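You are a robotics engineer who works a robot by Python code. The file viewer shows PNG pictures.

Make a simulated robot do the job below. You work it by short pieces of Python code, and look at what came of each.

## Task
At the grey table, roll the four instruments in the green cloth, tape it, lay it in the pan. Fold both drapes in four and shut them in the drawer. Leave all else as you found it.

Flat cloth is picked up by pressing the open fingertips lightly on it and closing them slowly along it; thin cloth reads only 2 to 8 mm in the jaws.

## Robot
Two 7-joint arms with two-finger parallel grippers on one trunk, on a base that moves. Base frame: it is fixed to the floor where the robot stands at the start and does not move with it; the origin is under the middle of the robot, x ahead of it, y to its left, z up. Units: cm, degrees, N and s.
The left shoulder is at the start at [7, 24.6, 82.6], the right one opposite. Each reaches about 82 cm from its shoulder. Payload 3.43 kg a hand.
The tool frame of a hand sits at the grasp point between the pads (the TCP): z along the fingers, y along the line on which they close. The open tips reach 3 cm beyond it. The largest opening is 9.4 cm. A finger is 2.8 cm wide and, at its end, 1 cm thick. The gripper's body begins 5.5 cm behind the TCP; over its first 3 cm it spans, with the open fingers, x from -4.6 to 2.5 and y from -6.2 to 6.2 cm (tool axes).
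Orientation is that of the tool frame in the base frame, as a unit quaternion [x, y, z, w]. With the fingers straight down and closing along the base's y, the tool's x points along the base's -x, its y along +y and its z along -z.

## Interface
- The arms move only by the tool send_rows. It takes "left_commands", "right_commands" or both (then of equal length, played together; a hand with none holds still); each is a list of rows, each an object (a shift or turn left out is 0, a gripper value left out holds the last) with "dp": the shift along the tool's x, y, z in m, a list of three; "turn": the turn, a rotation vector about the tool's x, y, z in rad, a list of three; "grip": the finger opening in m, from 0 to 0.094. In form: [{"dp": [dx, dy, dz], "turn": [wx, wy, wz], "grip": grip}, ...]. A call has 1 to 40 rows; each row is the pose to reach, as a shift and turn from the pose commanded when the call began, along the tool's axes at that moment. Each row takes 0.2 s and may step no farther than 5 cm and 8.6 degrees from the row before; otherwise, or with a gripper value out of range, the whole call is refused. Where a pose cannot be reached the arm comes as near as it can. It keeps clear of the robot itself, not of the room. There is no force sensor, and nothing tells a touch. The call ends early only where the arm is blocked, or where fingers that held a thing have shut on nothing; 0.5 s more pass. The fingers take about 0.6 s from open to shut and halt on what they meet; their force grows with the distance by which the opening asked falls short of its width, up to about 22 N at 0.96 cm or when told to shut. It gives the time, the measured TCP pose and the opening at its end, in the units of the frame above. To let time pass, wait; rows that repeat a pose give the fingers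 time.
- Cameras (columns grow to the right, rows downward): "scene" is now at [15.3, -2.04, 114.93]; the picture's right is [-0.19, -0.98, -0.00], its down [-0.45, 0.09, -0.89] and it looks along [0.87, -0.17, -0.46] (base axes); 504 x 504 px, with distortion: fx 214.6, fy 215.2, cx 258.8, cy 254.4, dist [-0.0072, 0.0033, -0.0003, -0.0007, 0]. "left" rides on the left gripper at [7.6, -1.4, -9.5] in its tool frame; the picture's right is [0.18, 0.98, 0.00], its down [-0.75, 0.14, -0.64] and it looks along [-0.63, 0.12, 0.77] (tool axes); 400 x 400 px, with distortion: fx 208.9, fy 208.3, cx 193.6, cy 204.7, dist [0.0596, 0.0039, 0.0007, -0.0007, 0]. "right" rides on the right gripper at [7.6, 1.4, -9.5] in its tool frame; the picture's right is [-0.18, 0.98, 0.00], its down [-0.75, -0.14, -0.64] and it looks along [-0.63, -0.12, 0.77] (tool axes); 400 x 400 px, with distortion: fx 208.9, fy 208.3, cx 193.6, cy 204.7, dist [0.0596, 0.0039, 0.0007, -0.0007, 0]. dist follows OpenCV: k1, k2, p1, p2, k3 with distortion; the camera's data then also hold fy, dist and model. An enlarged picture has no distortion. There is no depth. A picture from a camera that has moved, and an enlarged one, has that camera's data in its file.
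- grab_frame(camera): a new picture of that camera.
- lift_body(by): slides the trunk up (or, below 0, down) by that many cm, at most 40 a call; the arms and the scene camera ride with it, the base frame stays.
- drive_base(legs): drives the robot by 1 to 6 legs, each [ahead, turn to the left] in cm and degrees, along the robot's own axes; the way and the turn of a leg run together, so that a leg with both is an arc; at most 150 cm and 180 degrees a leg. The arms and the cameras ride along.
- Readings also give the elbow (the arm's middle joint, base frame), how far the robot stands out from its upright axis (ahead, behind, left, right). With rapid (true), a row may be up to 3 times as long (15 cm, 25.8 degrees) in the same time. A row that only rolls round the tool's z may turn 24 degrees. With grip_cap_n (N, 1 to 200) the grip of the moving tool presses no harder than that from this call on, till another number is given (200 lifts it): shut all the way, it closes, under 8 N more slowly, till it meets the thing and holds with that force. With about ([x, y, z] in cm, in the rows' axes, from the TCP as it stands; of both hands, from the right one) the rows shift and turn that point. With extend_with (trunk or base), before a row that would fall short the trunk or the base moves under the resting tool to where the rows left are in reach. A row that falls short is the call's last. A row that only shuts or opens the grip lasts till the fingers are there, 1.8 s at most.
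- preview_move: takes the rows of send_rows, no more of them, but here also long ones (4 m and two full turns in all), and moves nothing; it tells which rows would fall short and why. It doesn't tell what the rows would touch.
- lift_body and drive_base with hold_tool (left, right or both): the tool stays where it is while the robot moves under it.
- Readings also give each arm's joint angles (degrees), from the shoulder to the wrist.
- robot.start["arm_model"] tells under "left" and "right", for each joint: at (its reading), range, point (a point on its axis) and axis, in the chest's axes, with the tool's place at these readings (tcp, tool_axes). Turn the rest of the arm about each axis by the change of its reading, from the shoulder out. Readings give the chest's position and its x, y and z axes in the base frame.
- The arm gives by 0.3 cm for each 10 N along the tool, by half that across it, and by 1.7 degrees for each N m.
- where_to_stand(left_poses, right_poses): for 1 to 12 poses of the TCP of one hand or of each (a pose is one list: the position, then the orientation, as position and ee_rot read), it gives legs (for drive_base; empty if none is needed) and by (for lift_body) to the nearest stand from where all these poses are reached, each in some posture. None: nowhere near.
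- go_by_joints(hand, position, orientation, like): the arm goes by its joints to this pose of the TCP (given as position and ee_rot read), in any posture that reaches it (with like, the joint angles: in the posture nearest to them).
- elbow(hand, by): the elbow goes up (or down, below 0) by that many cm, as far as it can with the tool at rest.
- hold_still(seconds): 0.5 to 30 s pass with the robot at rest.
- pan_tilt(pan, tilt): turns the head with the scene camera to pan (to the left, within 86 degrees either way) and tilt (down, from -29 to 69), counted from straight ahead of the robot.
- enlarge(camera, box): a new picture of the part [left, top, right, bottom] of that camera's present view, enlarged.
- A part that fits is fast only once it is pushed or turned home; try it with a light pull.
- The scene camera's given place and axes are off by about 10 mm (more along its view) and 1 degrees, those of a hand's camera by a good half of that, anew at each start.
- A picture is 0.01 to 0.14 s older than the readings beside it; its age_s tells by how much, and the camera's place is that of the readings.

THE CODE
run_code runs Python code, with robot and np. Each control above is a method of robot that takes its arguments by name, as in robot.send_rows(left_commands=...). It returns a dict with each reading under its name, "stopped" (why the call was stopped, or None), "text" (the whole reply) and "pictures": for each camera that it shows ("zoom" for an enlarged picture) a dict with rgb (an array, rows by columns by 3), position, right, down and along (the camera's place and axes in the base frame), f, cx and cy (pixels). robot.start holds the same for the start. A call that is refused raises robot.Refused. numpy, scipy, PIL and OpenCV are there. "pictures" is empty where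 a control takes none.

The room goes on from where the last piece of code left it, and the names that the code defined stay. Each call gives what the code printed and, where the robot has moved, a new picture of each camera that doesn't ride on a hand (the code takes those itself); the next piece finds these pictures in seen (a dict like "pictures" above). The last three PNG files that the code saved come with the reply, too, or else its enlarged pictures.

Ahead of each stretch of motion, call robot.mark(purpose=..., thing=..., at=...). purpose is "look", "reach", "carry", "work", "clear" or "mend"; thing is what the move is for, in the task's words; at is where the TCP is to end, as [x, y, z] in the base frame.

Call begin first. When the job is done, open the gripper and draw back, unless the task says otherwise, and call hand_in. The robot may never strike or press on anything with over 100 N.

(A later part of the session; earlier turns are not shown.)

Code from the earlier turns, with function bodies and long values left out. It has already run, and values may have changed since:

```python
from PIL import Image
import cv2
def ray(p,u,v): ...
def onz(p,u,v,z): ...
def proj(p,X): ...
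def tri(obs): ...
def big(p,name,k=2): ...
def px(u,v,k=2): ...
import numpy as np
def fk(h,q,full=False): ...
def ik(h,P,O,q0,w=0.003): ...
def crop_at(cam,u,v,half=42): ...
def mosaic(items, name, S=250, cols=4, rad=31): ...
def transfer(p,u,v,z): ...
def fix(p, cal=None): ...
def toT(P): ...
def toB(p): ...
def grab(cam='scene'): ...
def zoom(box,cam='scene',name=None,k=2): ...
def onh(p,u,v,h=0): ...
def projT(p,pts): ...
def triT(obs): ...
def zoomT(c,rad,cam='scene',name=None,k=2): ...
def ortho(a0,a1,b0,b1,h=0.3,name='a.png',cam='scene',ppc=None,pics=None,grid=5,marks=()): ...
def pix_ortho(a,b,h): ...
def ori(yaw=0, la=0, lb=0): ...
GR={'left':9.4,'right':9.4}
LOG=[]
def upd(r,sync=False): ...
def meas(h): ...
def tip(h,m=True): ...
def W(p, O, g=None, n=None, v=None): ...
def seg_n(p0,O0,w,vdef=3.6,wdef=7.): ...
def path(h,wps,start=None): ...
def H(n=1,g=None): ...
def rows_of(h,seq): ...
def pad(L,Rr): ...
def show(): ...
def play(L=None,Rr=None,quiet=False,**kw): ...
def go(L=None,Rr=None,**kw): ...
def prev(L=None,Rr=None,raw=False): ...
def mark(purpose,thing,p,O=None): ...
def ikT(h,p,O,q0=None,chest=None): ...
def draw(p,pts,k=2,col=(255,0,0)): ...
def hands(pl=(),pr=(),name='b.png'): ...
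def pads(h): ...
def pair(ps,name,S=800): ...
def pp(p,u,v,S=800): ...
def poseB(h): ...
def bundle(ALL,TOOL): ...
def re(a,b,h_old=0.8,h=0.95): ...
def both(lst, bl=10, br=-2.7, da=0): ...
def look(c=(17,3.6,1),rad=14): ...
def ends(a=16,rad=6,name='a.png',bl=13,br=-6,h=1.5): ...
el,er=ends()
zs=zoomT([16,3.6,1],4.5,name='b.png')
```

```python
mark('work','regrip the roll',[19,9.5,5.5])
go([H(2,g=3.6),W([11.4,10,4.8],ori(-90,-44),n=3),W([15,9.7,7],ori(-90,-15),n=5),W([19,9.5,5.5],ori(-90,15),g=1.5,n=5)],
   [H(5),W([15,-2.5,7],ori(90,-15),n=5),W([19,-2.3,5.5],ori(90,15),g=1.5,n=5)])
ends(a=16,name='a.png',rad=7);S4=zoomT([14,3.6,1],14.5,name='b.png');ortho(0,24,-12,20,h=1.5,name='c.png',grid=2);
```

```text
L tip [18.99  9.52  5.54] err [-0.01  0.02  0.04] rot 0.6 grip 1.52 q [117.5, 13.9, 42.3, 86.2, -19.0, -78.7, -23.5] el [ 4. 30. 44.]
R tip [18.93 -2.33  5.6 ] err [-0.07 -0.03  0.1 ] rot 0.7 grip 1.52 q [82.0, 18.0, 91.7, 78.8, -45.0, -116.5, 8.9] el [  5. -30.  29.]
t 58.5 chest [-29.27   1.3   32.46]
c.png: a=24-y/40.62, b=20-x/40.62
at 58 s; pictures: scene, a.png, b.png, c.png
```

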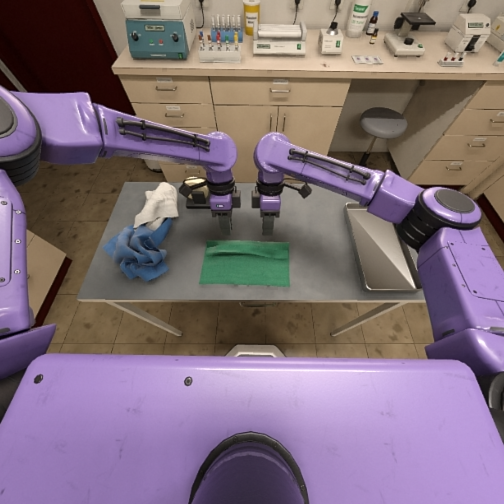

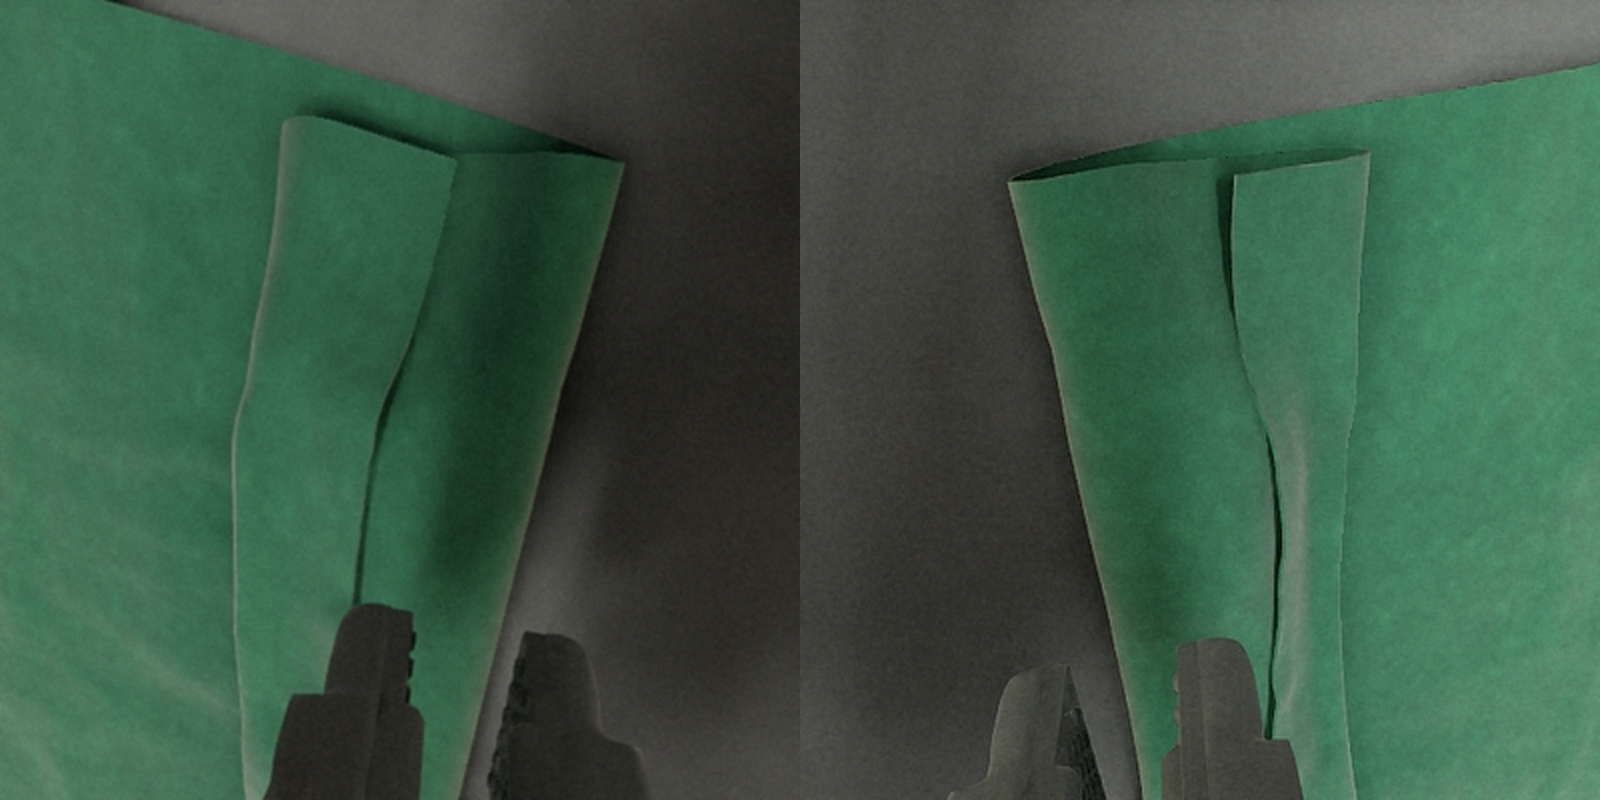

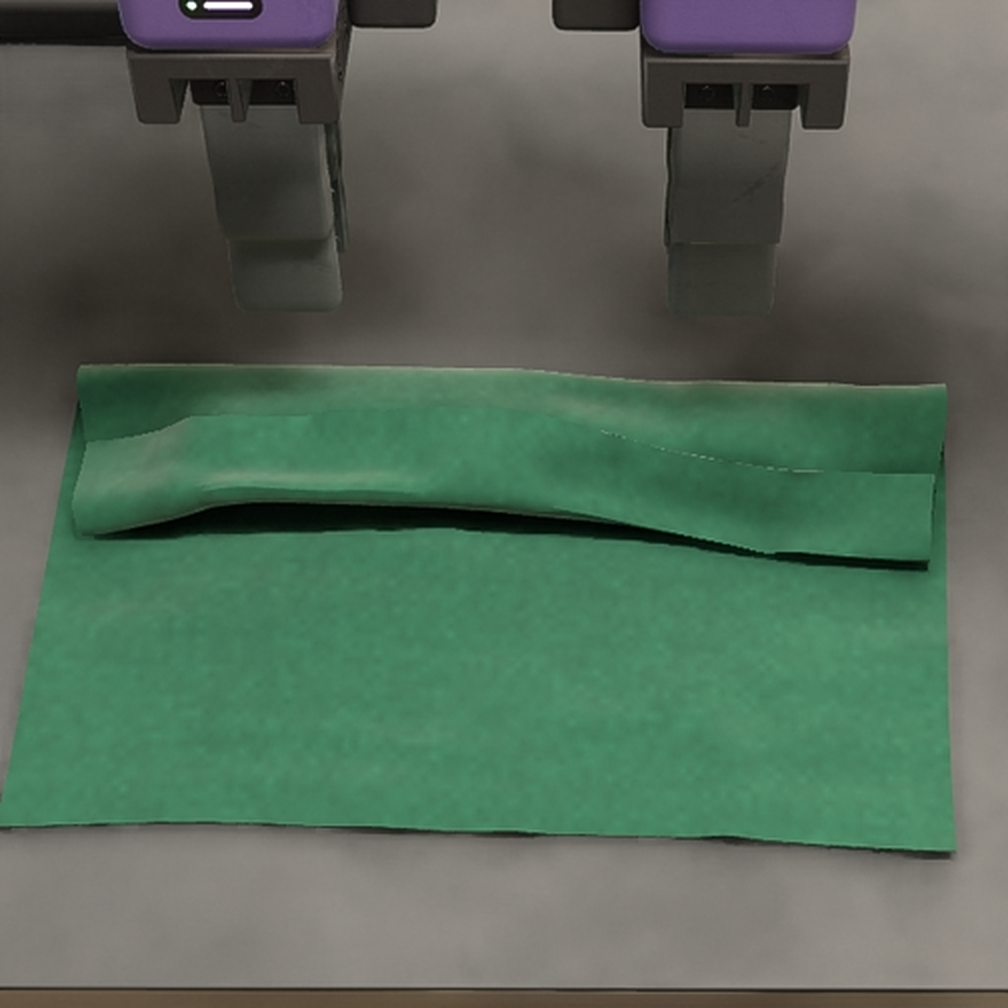

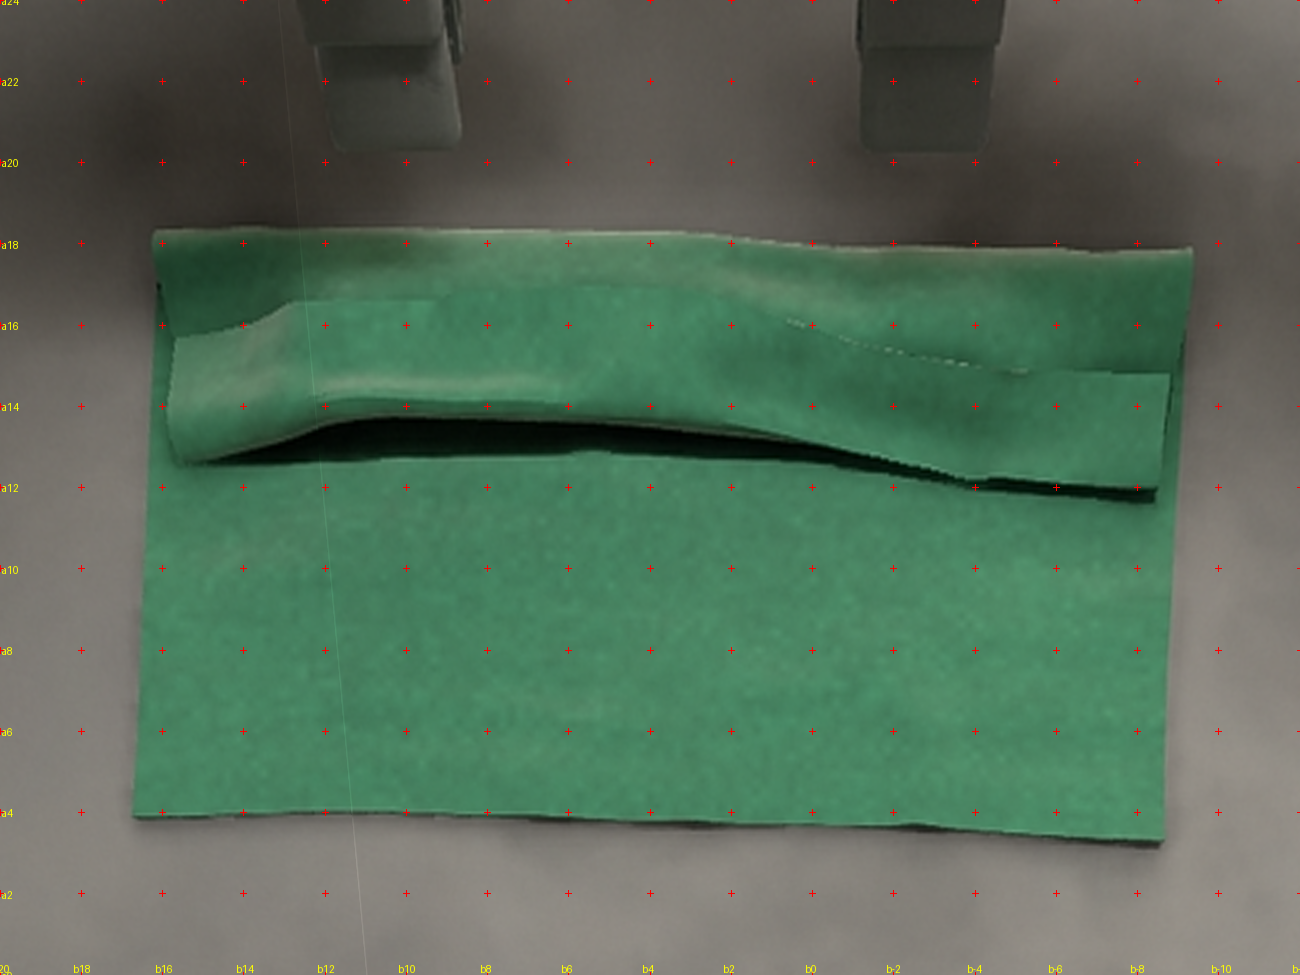

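```python
BL_,BR_=9.4,-2.6
mark('reach','the roll',[16.7,BL_,.6])
go([W([16.9,BL_,4.2],ori(-90,8),g=5.5,n=3),W([16.7,BL_,.65],ori(-90,8),n=4),H(1)],[W([16.3,BR_,4.2],ori(90,8),g=5.8,n=3),W([16.1,BR_,.65],ori(90,8),n=4),H(1)],quiet=True)
ends(a=16,name='b.png',rad=7)
mark('work','grip the roll',[16.7,BL_,.5])
go([W([16.7,BL_,.5],ori(-90,8),g=1.5,n=5),H(2)],[W([16.4,BR_,.5],ori(90,8),g=1.5,n=5),H(2)],grip_cap_n=15)
ends(a=16,name='a.png',rad=7);zoomT([14,3.6,1],14.5,name='c.png');
```

```text
L tip [16.62  9.35  0.63] err [-0.08 -0.05  0.13] rot 0.3 grip 1.89 q [118.5, 12.7, 38.0, 97.1, -33.3, -60.3, -20.8] el [ 4. 30. 44.]
R tip [16.34 -2.65  0.63] err [-0.06 -0.05  0.13] rot 0.2 grip 1.5 q [75.9, 22.9, 90.7, 91.1, -61.3, -107.6, 11.6] el [  4. -32.  26.]
t 64.0 chest [-29.31   1.28  32.43]
at 64 s; pictures: scene, b.png, a.png, c.png
```

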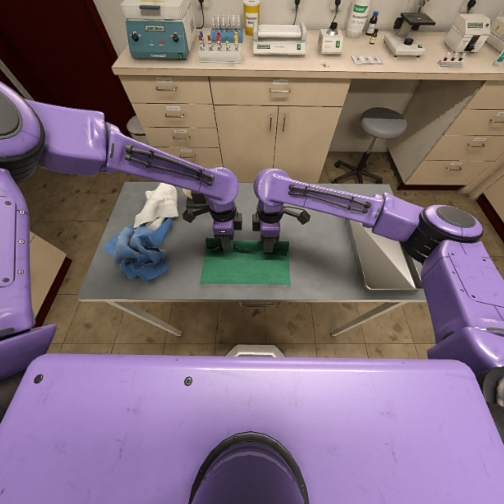

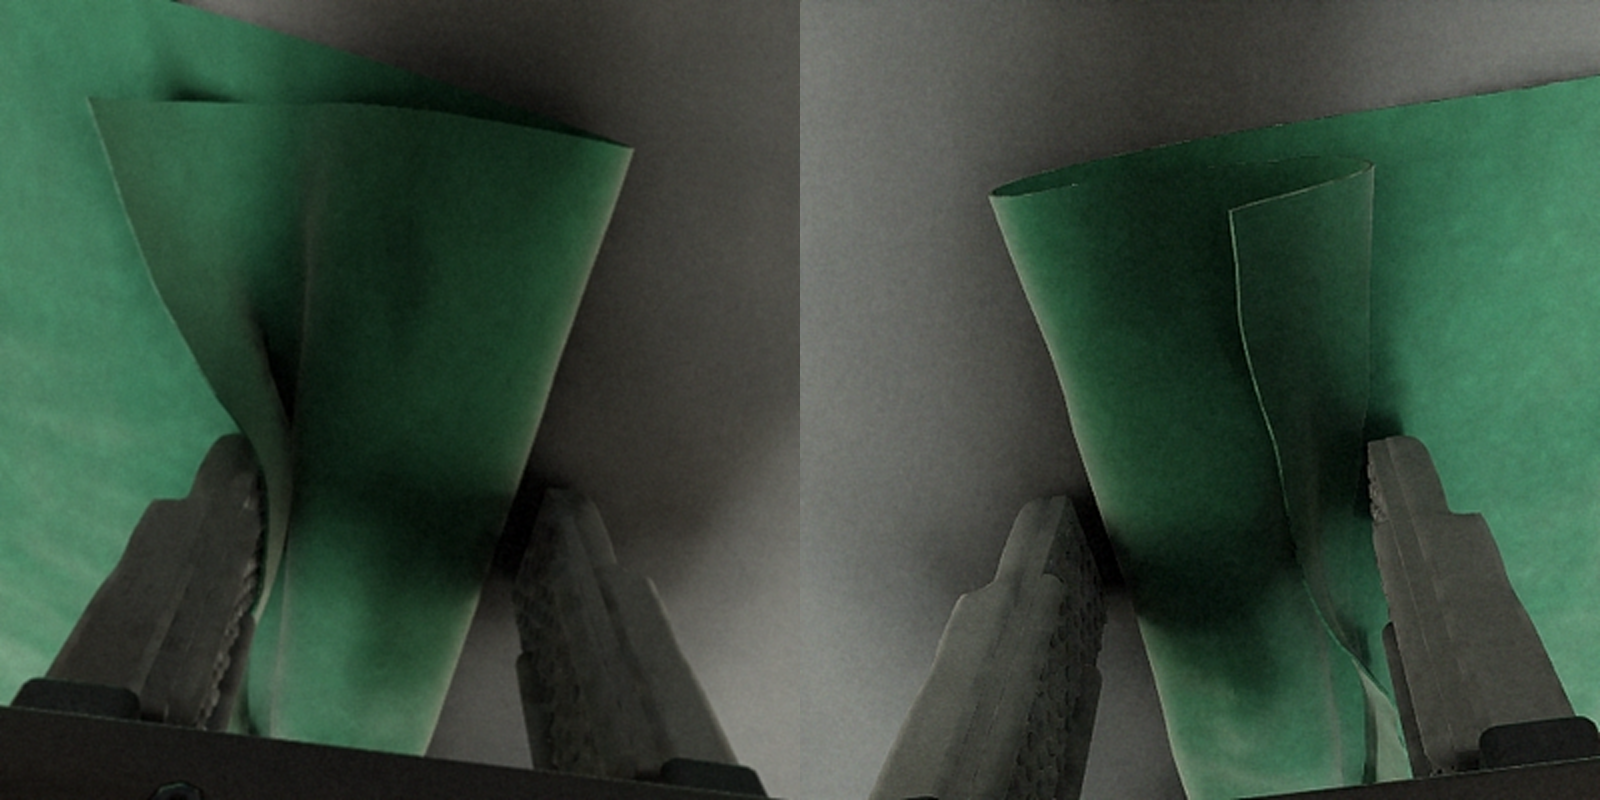

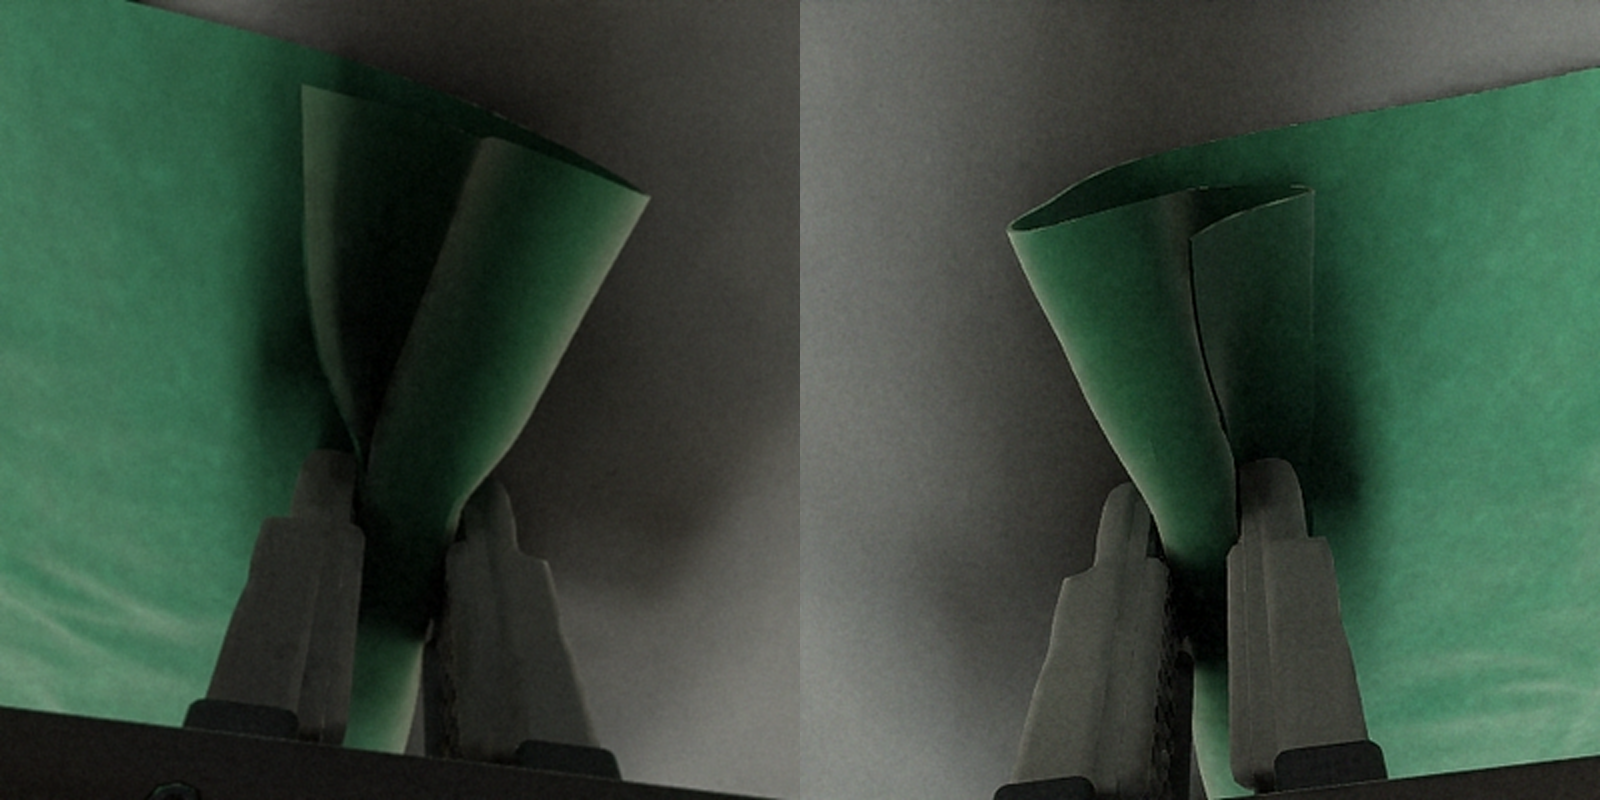

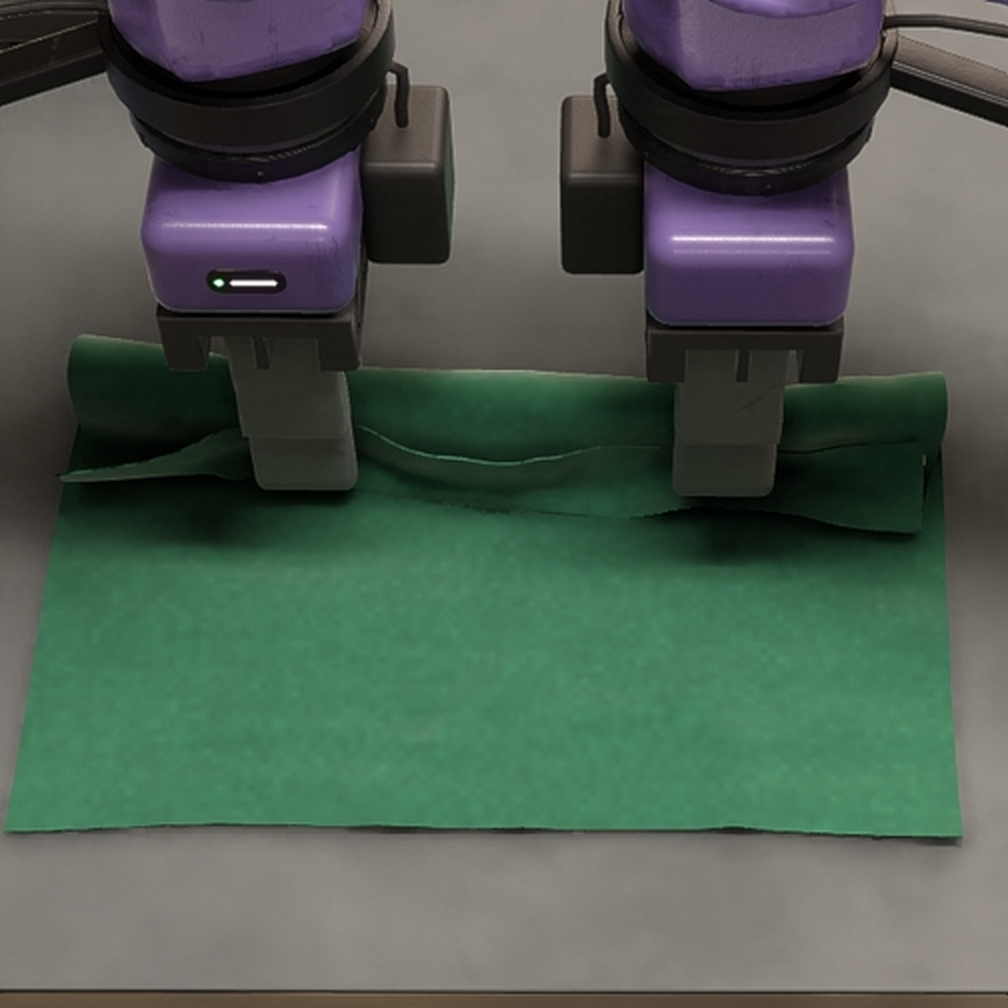

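```python
mark('work','roll the green cloth',[17.3,BL_,1.6])
go(*both([(16.9,.8,-10,.8,3),(17.2,1.25,-28,None,3),(17.4,1.65,-45,None,3)],BL_,BR_,da=-.2))
ends(a=16,name='a.png',rad=7);zoomT([14,3.6,1],14.5,name='c.png');
```

```text
L tip [17.45  9.44  1.75] err [0.05 0.04 0.1 ] rot 0.2 grip 1.45 q [131.7, -9.5, 28.0, 128.7, -124.8, -58.3, 85.7] el [ 1. 19. 49.]
R tip [17.16 -2.58  1.69] err [-0.04  0.02  0.04] rot 0.6 grip 1.21 q [72.2, 29.8, 77.3, 122.8, -126.5, -105.5, 43.9] el [  2. -36.  24.]
t 66.5 chest [-29.27   1.26  32.47]
at 68 s; pictures: scene, a.png, c.png
```

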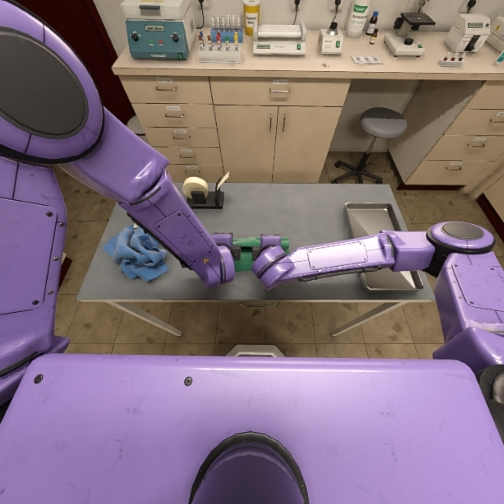

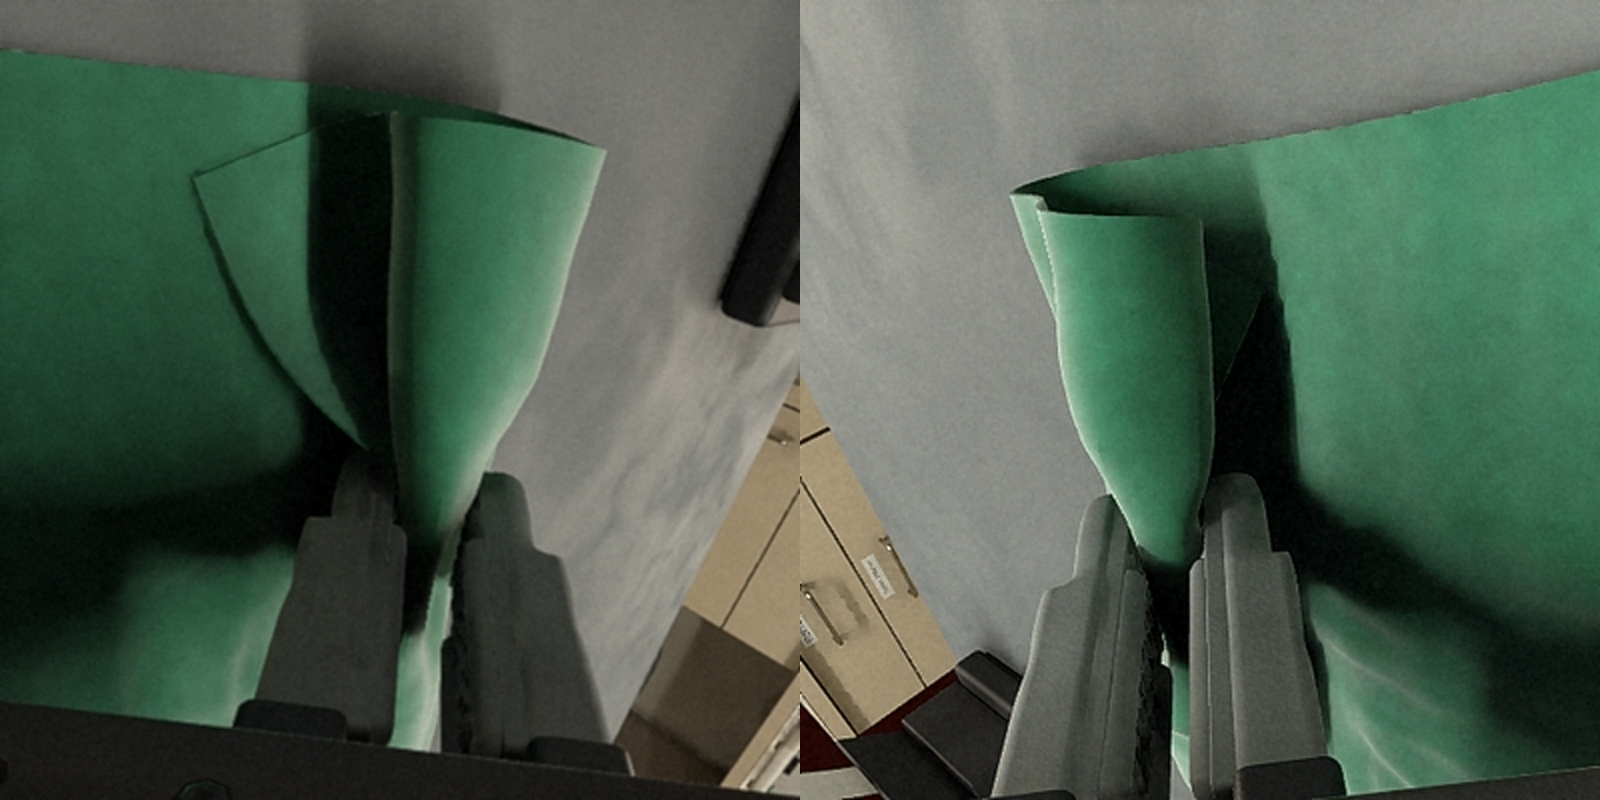

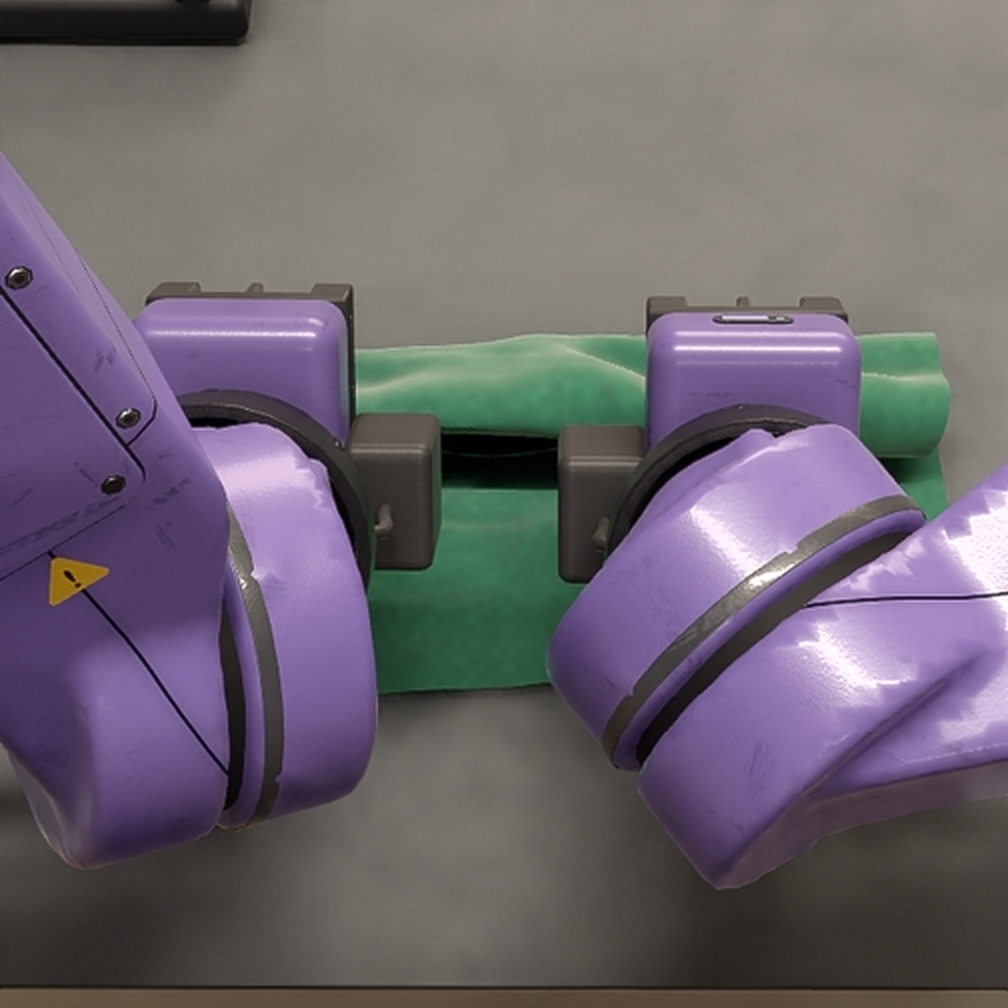

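```python
mark('work','roll the green cloth',[15.5,BL_,3.6])
go(*both([(16.5,2.0,-43,2.6,2),(14.8,2.0,-32,3.6,3),(14.8,3.4,-12,5.4,3),(15.5,3.8,9,6.2,3)],BL_,BR_,da=-.2))
ends(a=16,name='a.png',rad=7);zoomT([14,3.6,1],14.5,name='b.png');ortho(2,24,-12,20,h=1.0,name='c.png',grid=2);
```

```text
L tip [15.54  9.42  3.87] err [0.04 0.02 0.07] rot 0.4 grip 6.25 q [123.1, 14.7, 39.1, 100.4, -29.5, -63.8, -19.8] el [ 3. 31. 46.]
R tip [15.21 -2.61  3.93] err [-0.09 -0.01  0.13] rot 0.5 grip 6.2 q [78.9, 24.2, 91.9, 94.7, -55.5, -111.1, 15.3] el [  4. -33.  27.]
t 71.0 chest [-29.3    1.28  32.43]
c.png: a=24-y/40.62, b=20-x/40.62
at 71 s; pictures: scene, a.png, b.png, c.png
```

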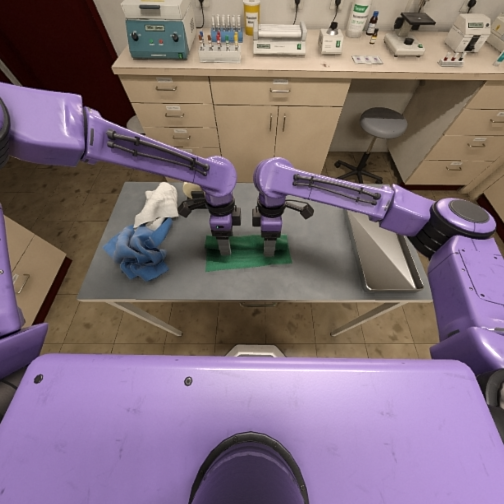

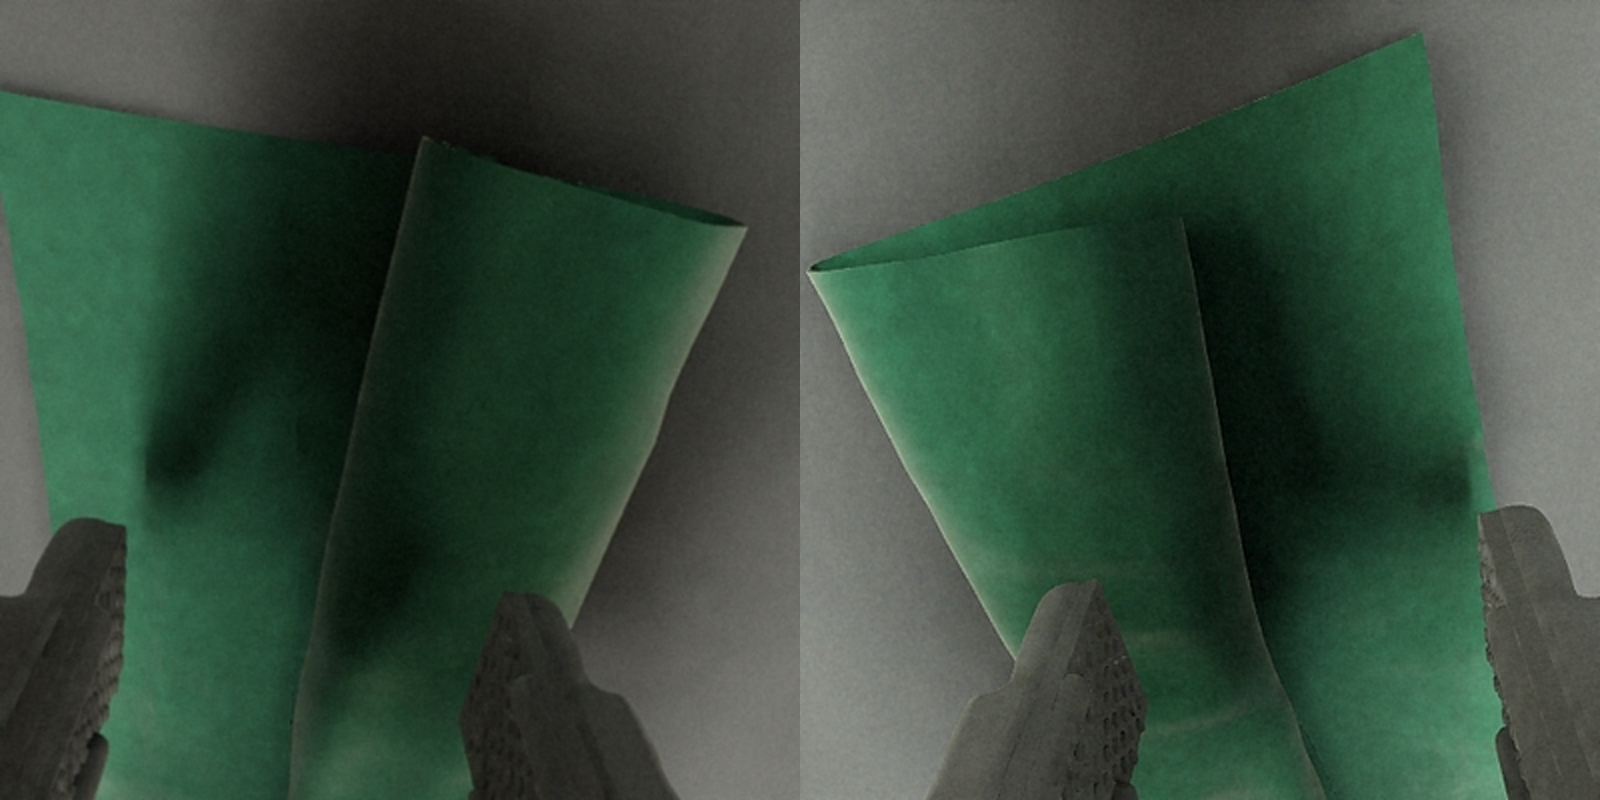

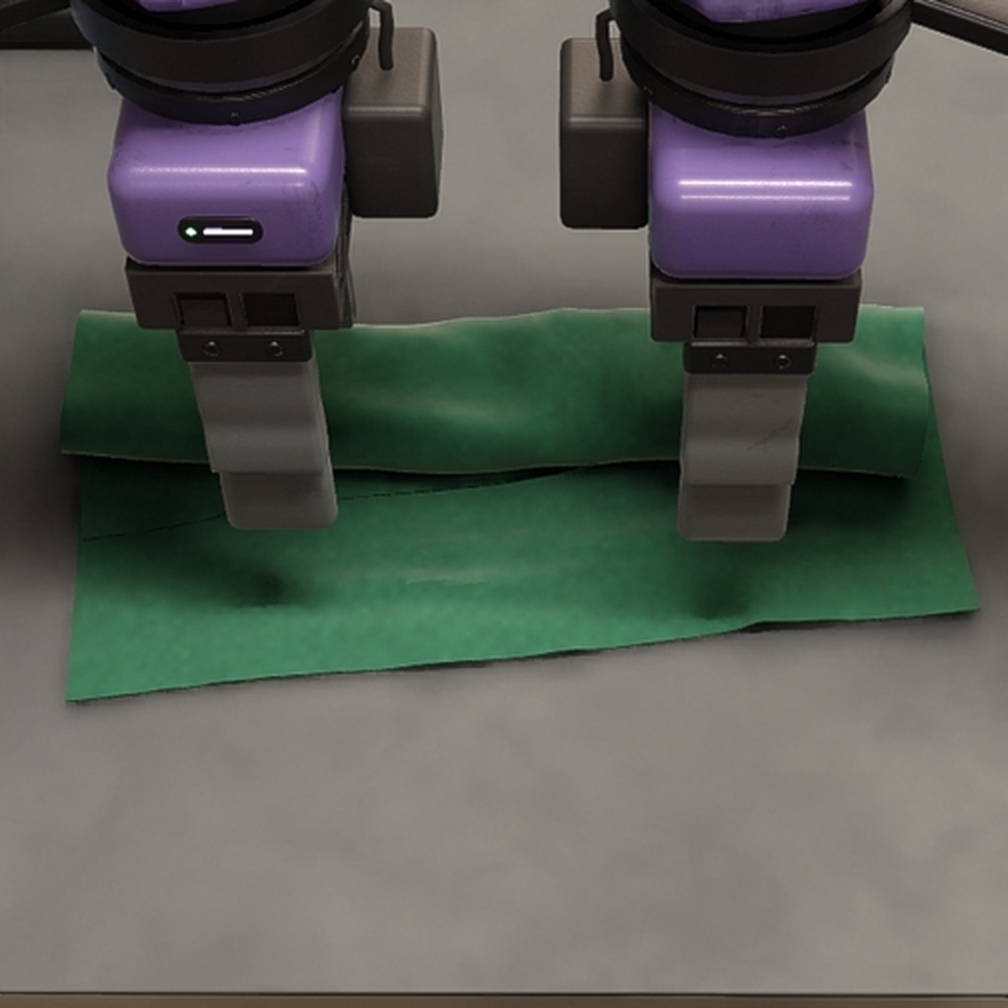

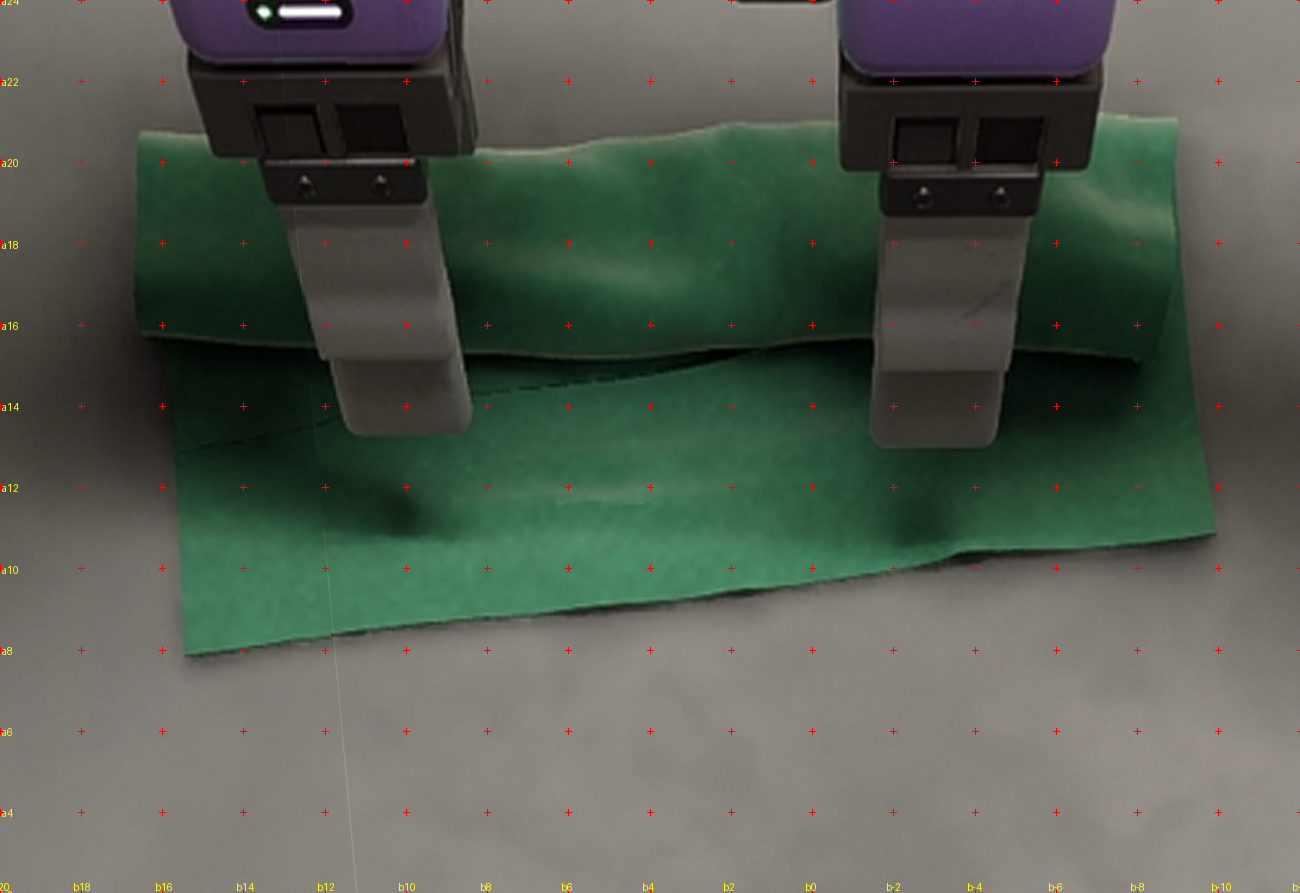

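```python
def nearpad(an,hn,la,g):
    # tip centre when the near pad's tip edge is at (an,hn)
    t=np.radians(la);return an+g/2*np.cos(t),hn-g/2*np.sin(t)
def stroke_pts(lst): return [(*nearpad(an,hn,la,g),la,g,n) for an,hn,la,g,n in lst]
mark('work','roll the green cloth',[18,BL_,2])
go(*both([(17.8,3.4,6,7,2),(17.8,.55,5,7,3)]+stroke_pts([(15.3,.7,4,4.8,3),(16.2,.75,-14,2.6,4),(16.8,1.05,-35,1.9,3),(17.2,1.3,-55,1.9,3)]),BL_,BR_,da=.3))
ends(a=17,name='a.png',rad=7);zoomT([16,3.6,1],14.5,name='c.png');
```

```text
STOPPED stopped in row 18 (left hand): the held thing left the tool; the commanded pose is now the measured one
L tip [17.73  9.42  2.11] err [0. 0. 0.] rot 0.0 grip 1.83 q [125.3, -8.4, 28.5, 129.2, -124.7, -77.0, 94.5] el [ 3. 20. 47.]
R tip [18.   -2.65  2.13] err [0. 0. 0.] rot 0.0 grip 1.8 q [69.3, 29.3, 75.0, 122.6, -138.0, -109.1, 47.8] el [  2. -35.  22.]
t 75.4 chest [-29.29   1.26  32.46]
Traceback (most recent call last):
  File "code30", line 7, in <module>
    go(*both([(17.8,3.4,6,7,2),(17.8,.55,5,7,3)]+stroke_pts([(15.3,.7,4,4.8,3),(16.2,.75,-14,2.6,4),(16.8,1.05,-35,1.9,3),(17.2,1.3,-55,1.9,3)]),BL_,BR_,da=.3))
    ~~^^^^^^^^^^^^^^^^^^^^^^^^^^^^^^^^^^^^^^^^^^^^^^^^^^^^^^^^^^^^^^^^^^^^^^^^^^^^^^^^^^^^^^^^^^^^^^^^^^^^^^^^^^^^^^^^^^^^^^^^^^^^^^^^^^^^^^^^^^^^^^^^^^^^^^^^^^
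RuntimeError: stopped
at 75 s; pictures: scene
```

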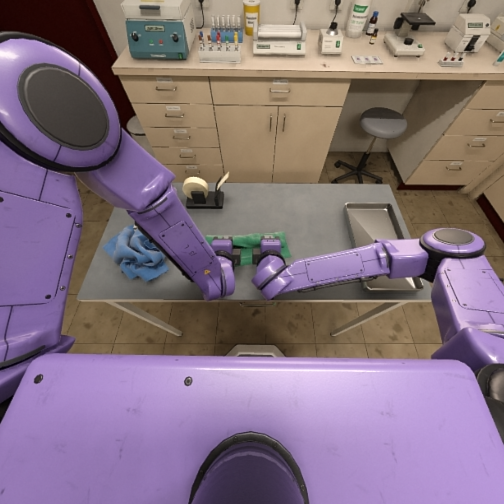

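```python
ends(a=18,name='a.png',rad=7);zoomT([18,3.6,1],14.5,name='c.png');print(GR,LOG[-1][:200])
```

```text
{'left': 1.9, 'right': 1.9} clock: 75.4
left_position: [77.53, -4.9, 88.96]
left_ee_rot: [0.691, 0.561, 0.286, 0.356]
left_gripper_width: 1.83
left_joint angles: [125.3, -8.4, 28.5, 129.2, -124.7, -77.0, 94.5]
left_elbow: [67.4,
at 75 s; pictures: a.png, c.png
```

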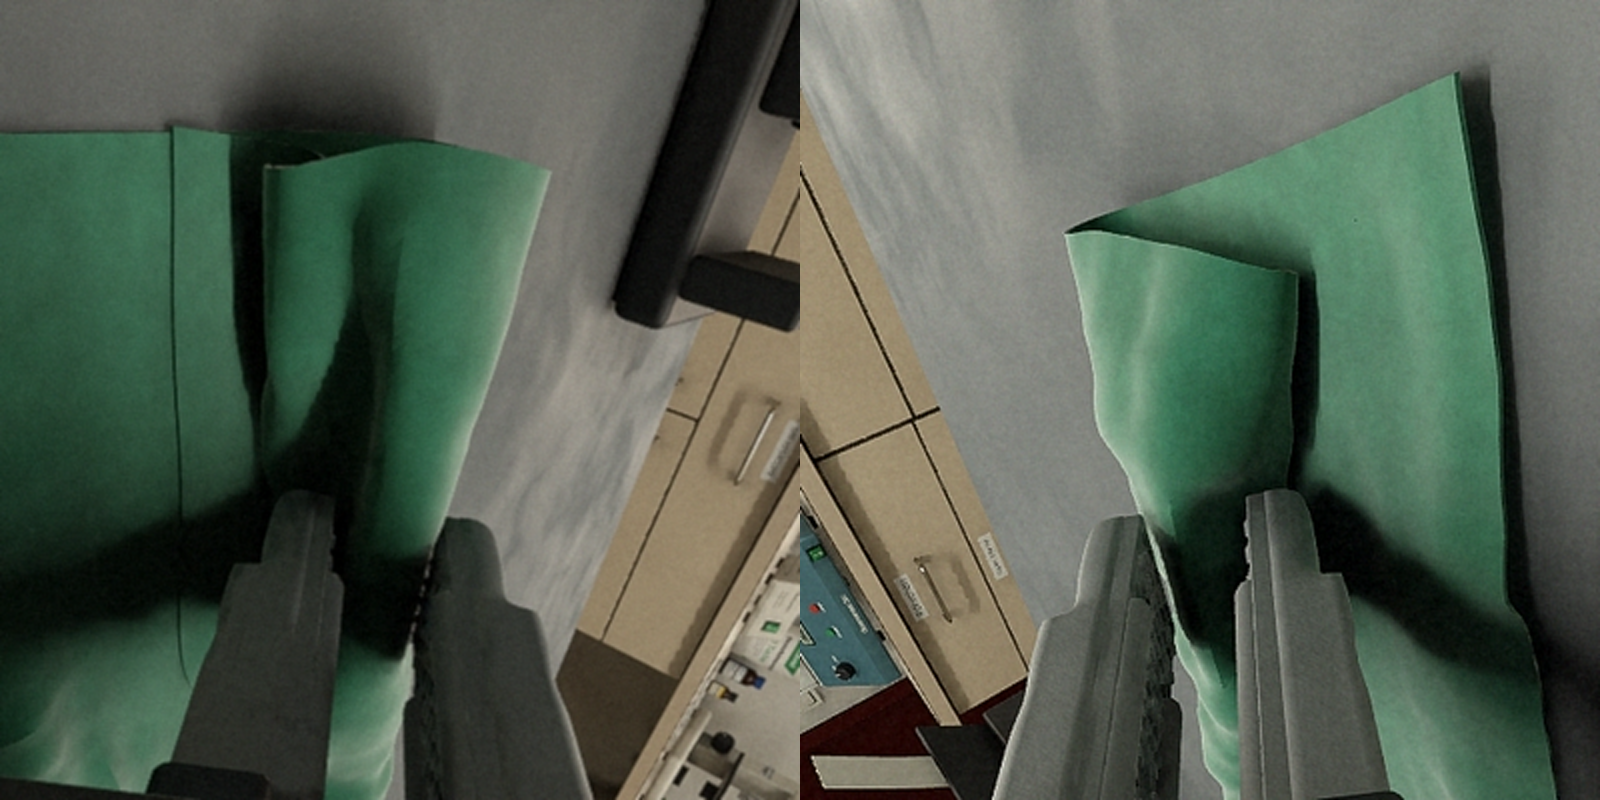

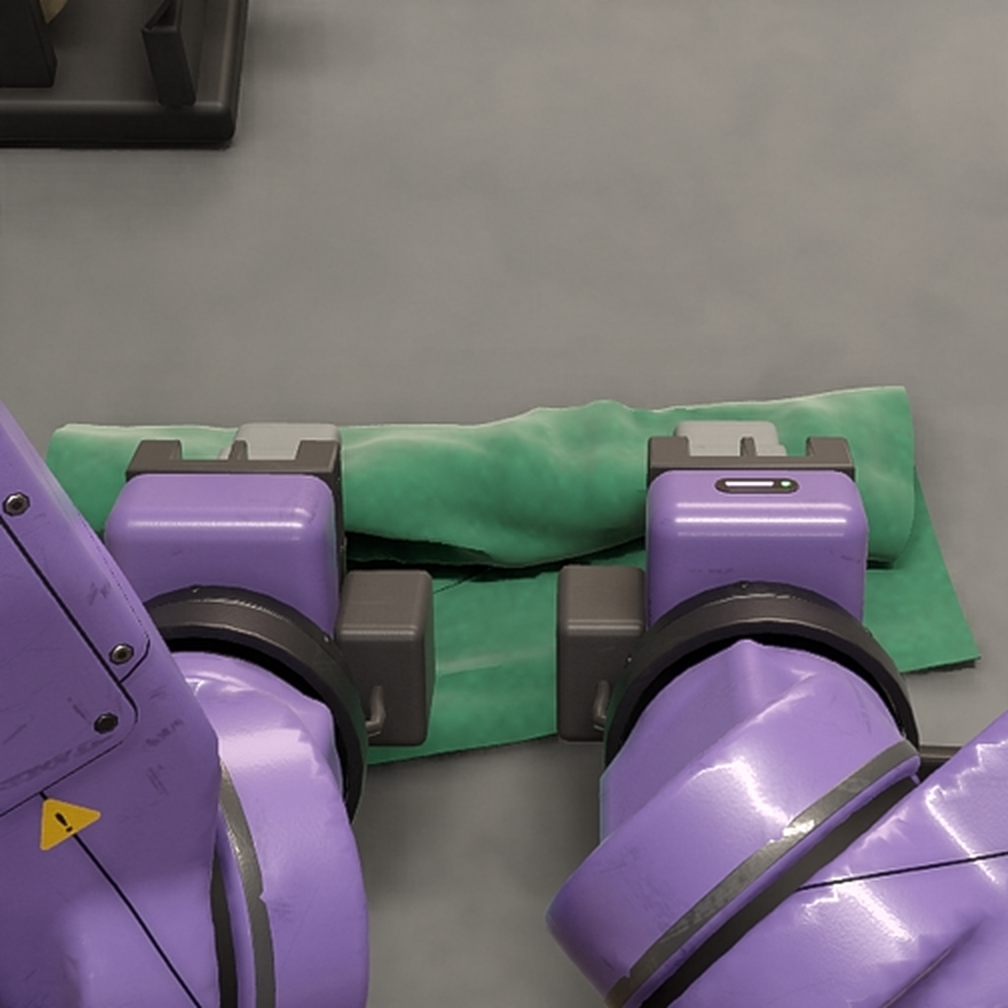

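```python
mark('mend','regrip the roll',[17.8,BL_,4])
go(*both([(16.7,2.4,-48,2.8,2),(15.6,2.6,-32,4,3),(16.2,3.8,-12,5.8,3),(17.8,4.2,5,7,3)],BL_,BR_,da=.3))
ends(a=18,name='a.png',rad=7);zoomT([16,3.6,1],14.5,name='b.png');ortho(4,26,-12,20,h=1.0,name='c.png',grid=2);
```

```text
L tip [17.77  9.42  4.24] err [-0.03  0.02  0.04] rot 0.3 grip 7.02 q [123.0, 15.0, 39.7, 99.1, -33.8, -62.6, -18.9] el [ 3. 31. 46.]
R tip [18.04 -2.56  4.26] err [-0.06  0.04  0.06] rot 0.3 grip 6.97 q [77.5, 22.8, 94.8, 91.5, -59.9, -112.4, 14.1] el [  4. -32.  27.]
t 78.2 chest [-29.29   1.26  32.4 ]
c.png: a=26-y/40.62, b=20-x/40.62
at 78 s; pictures: scene, a.png, b.png, c.png
```

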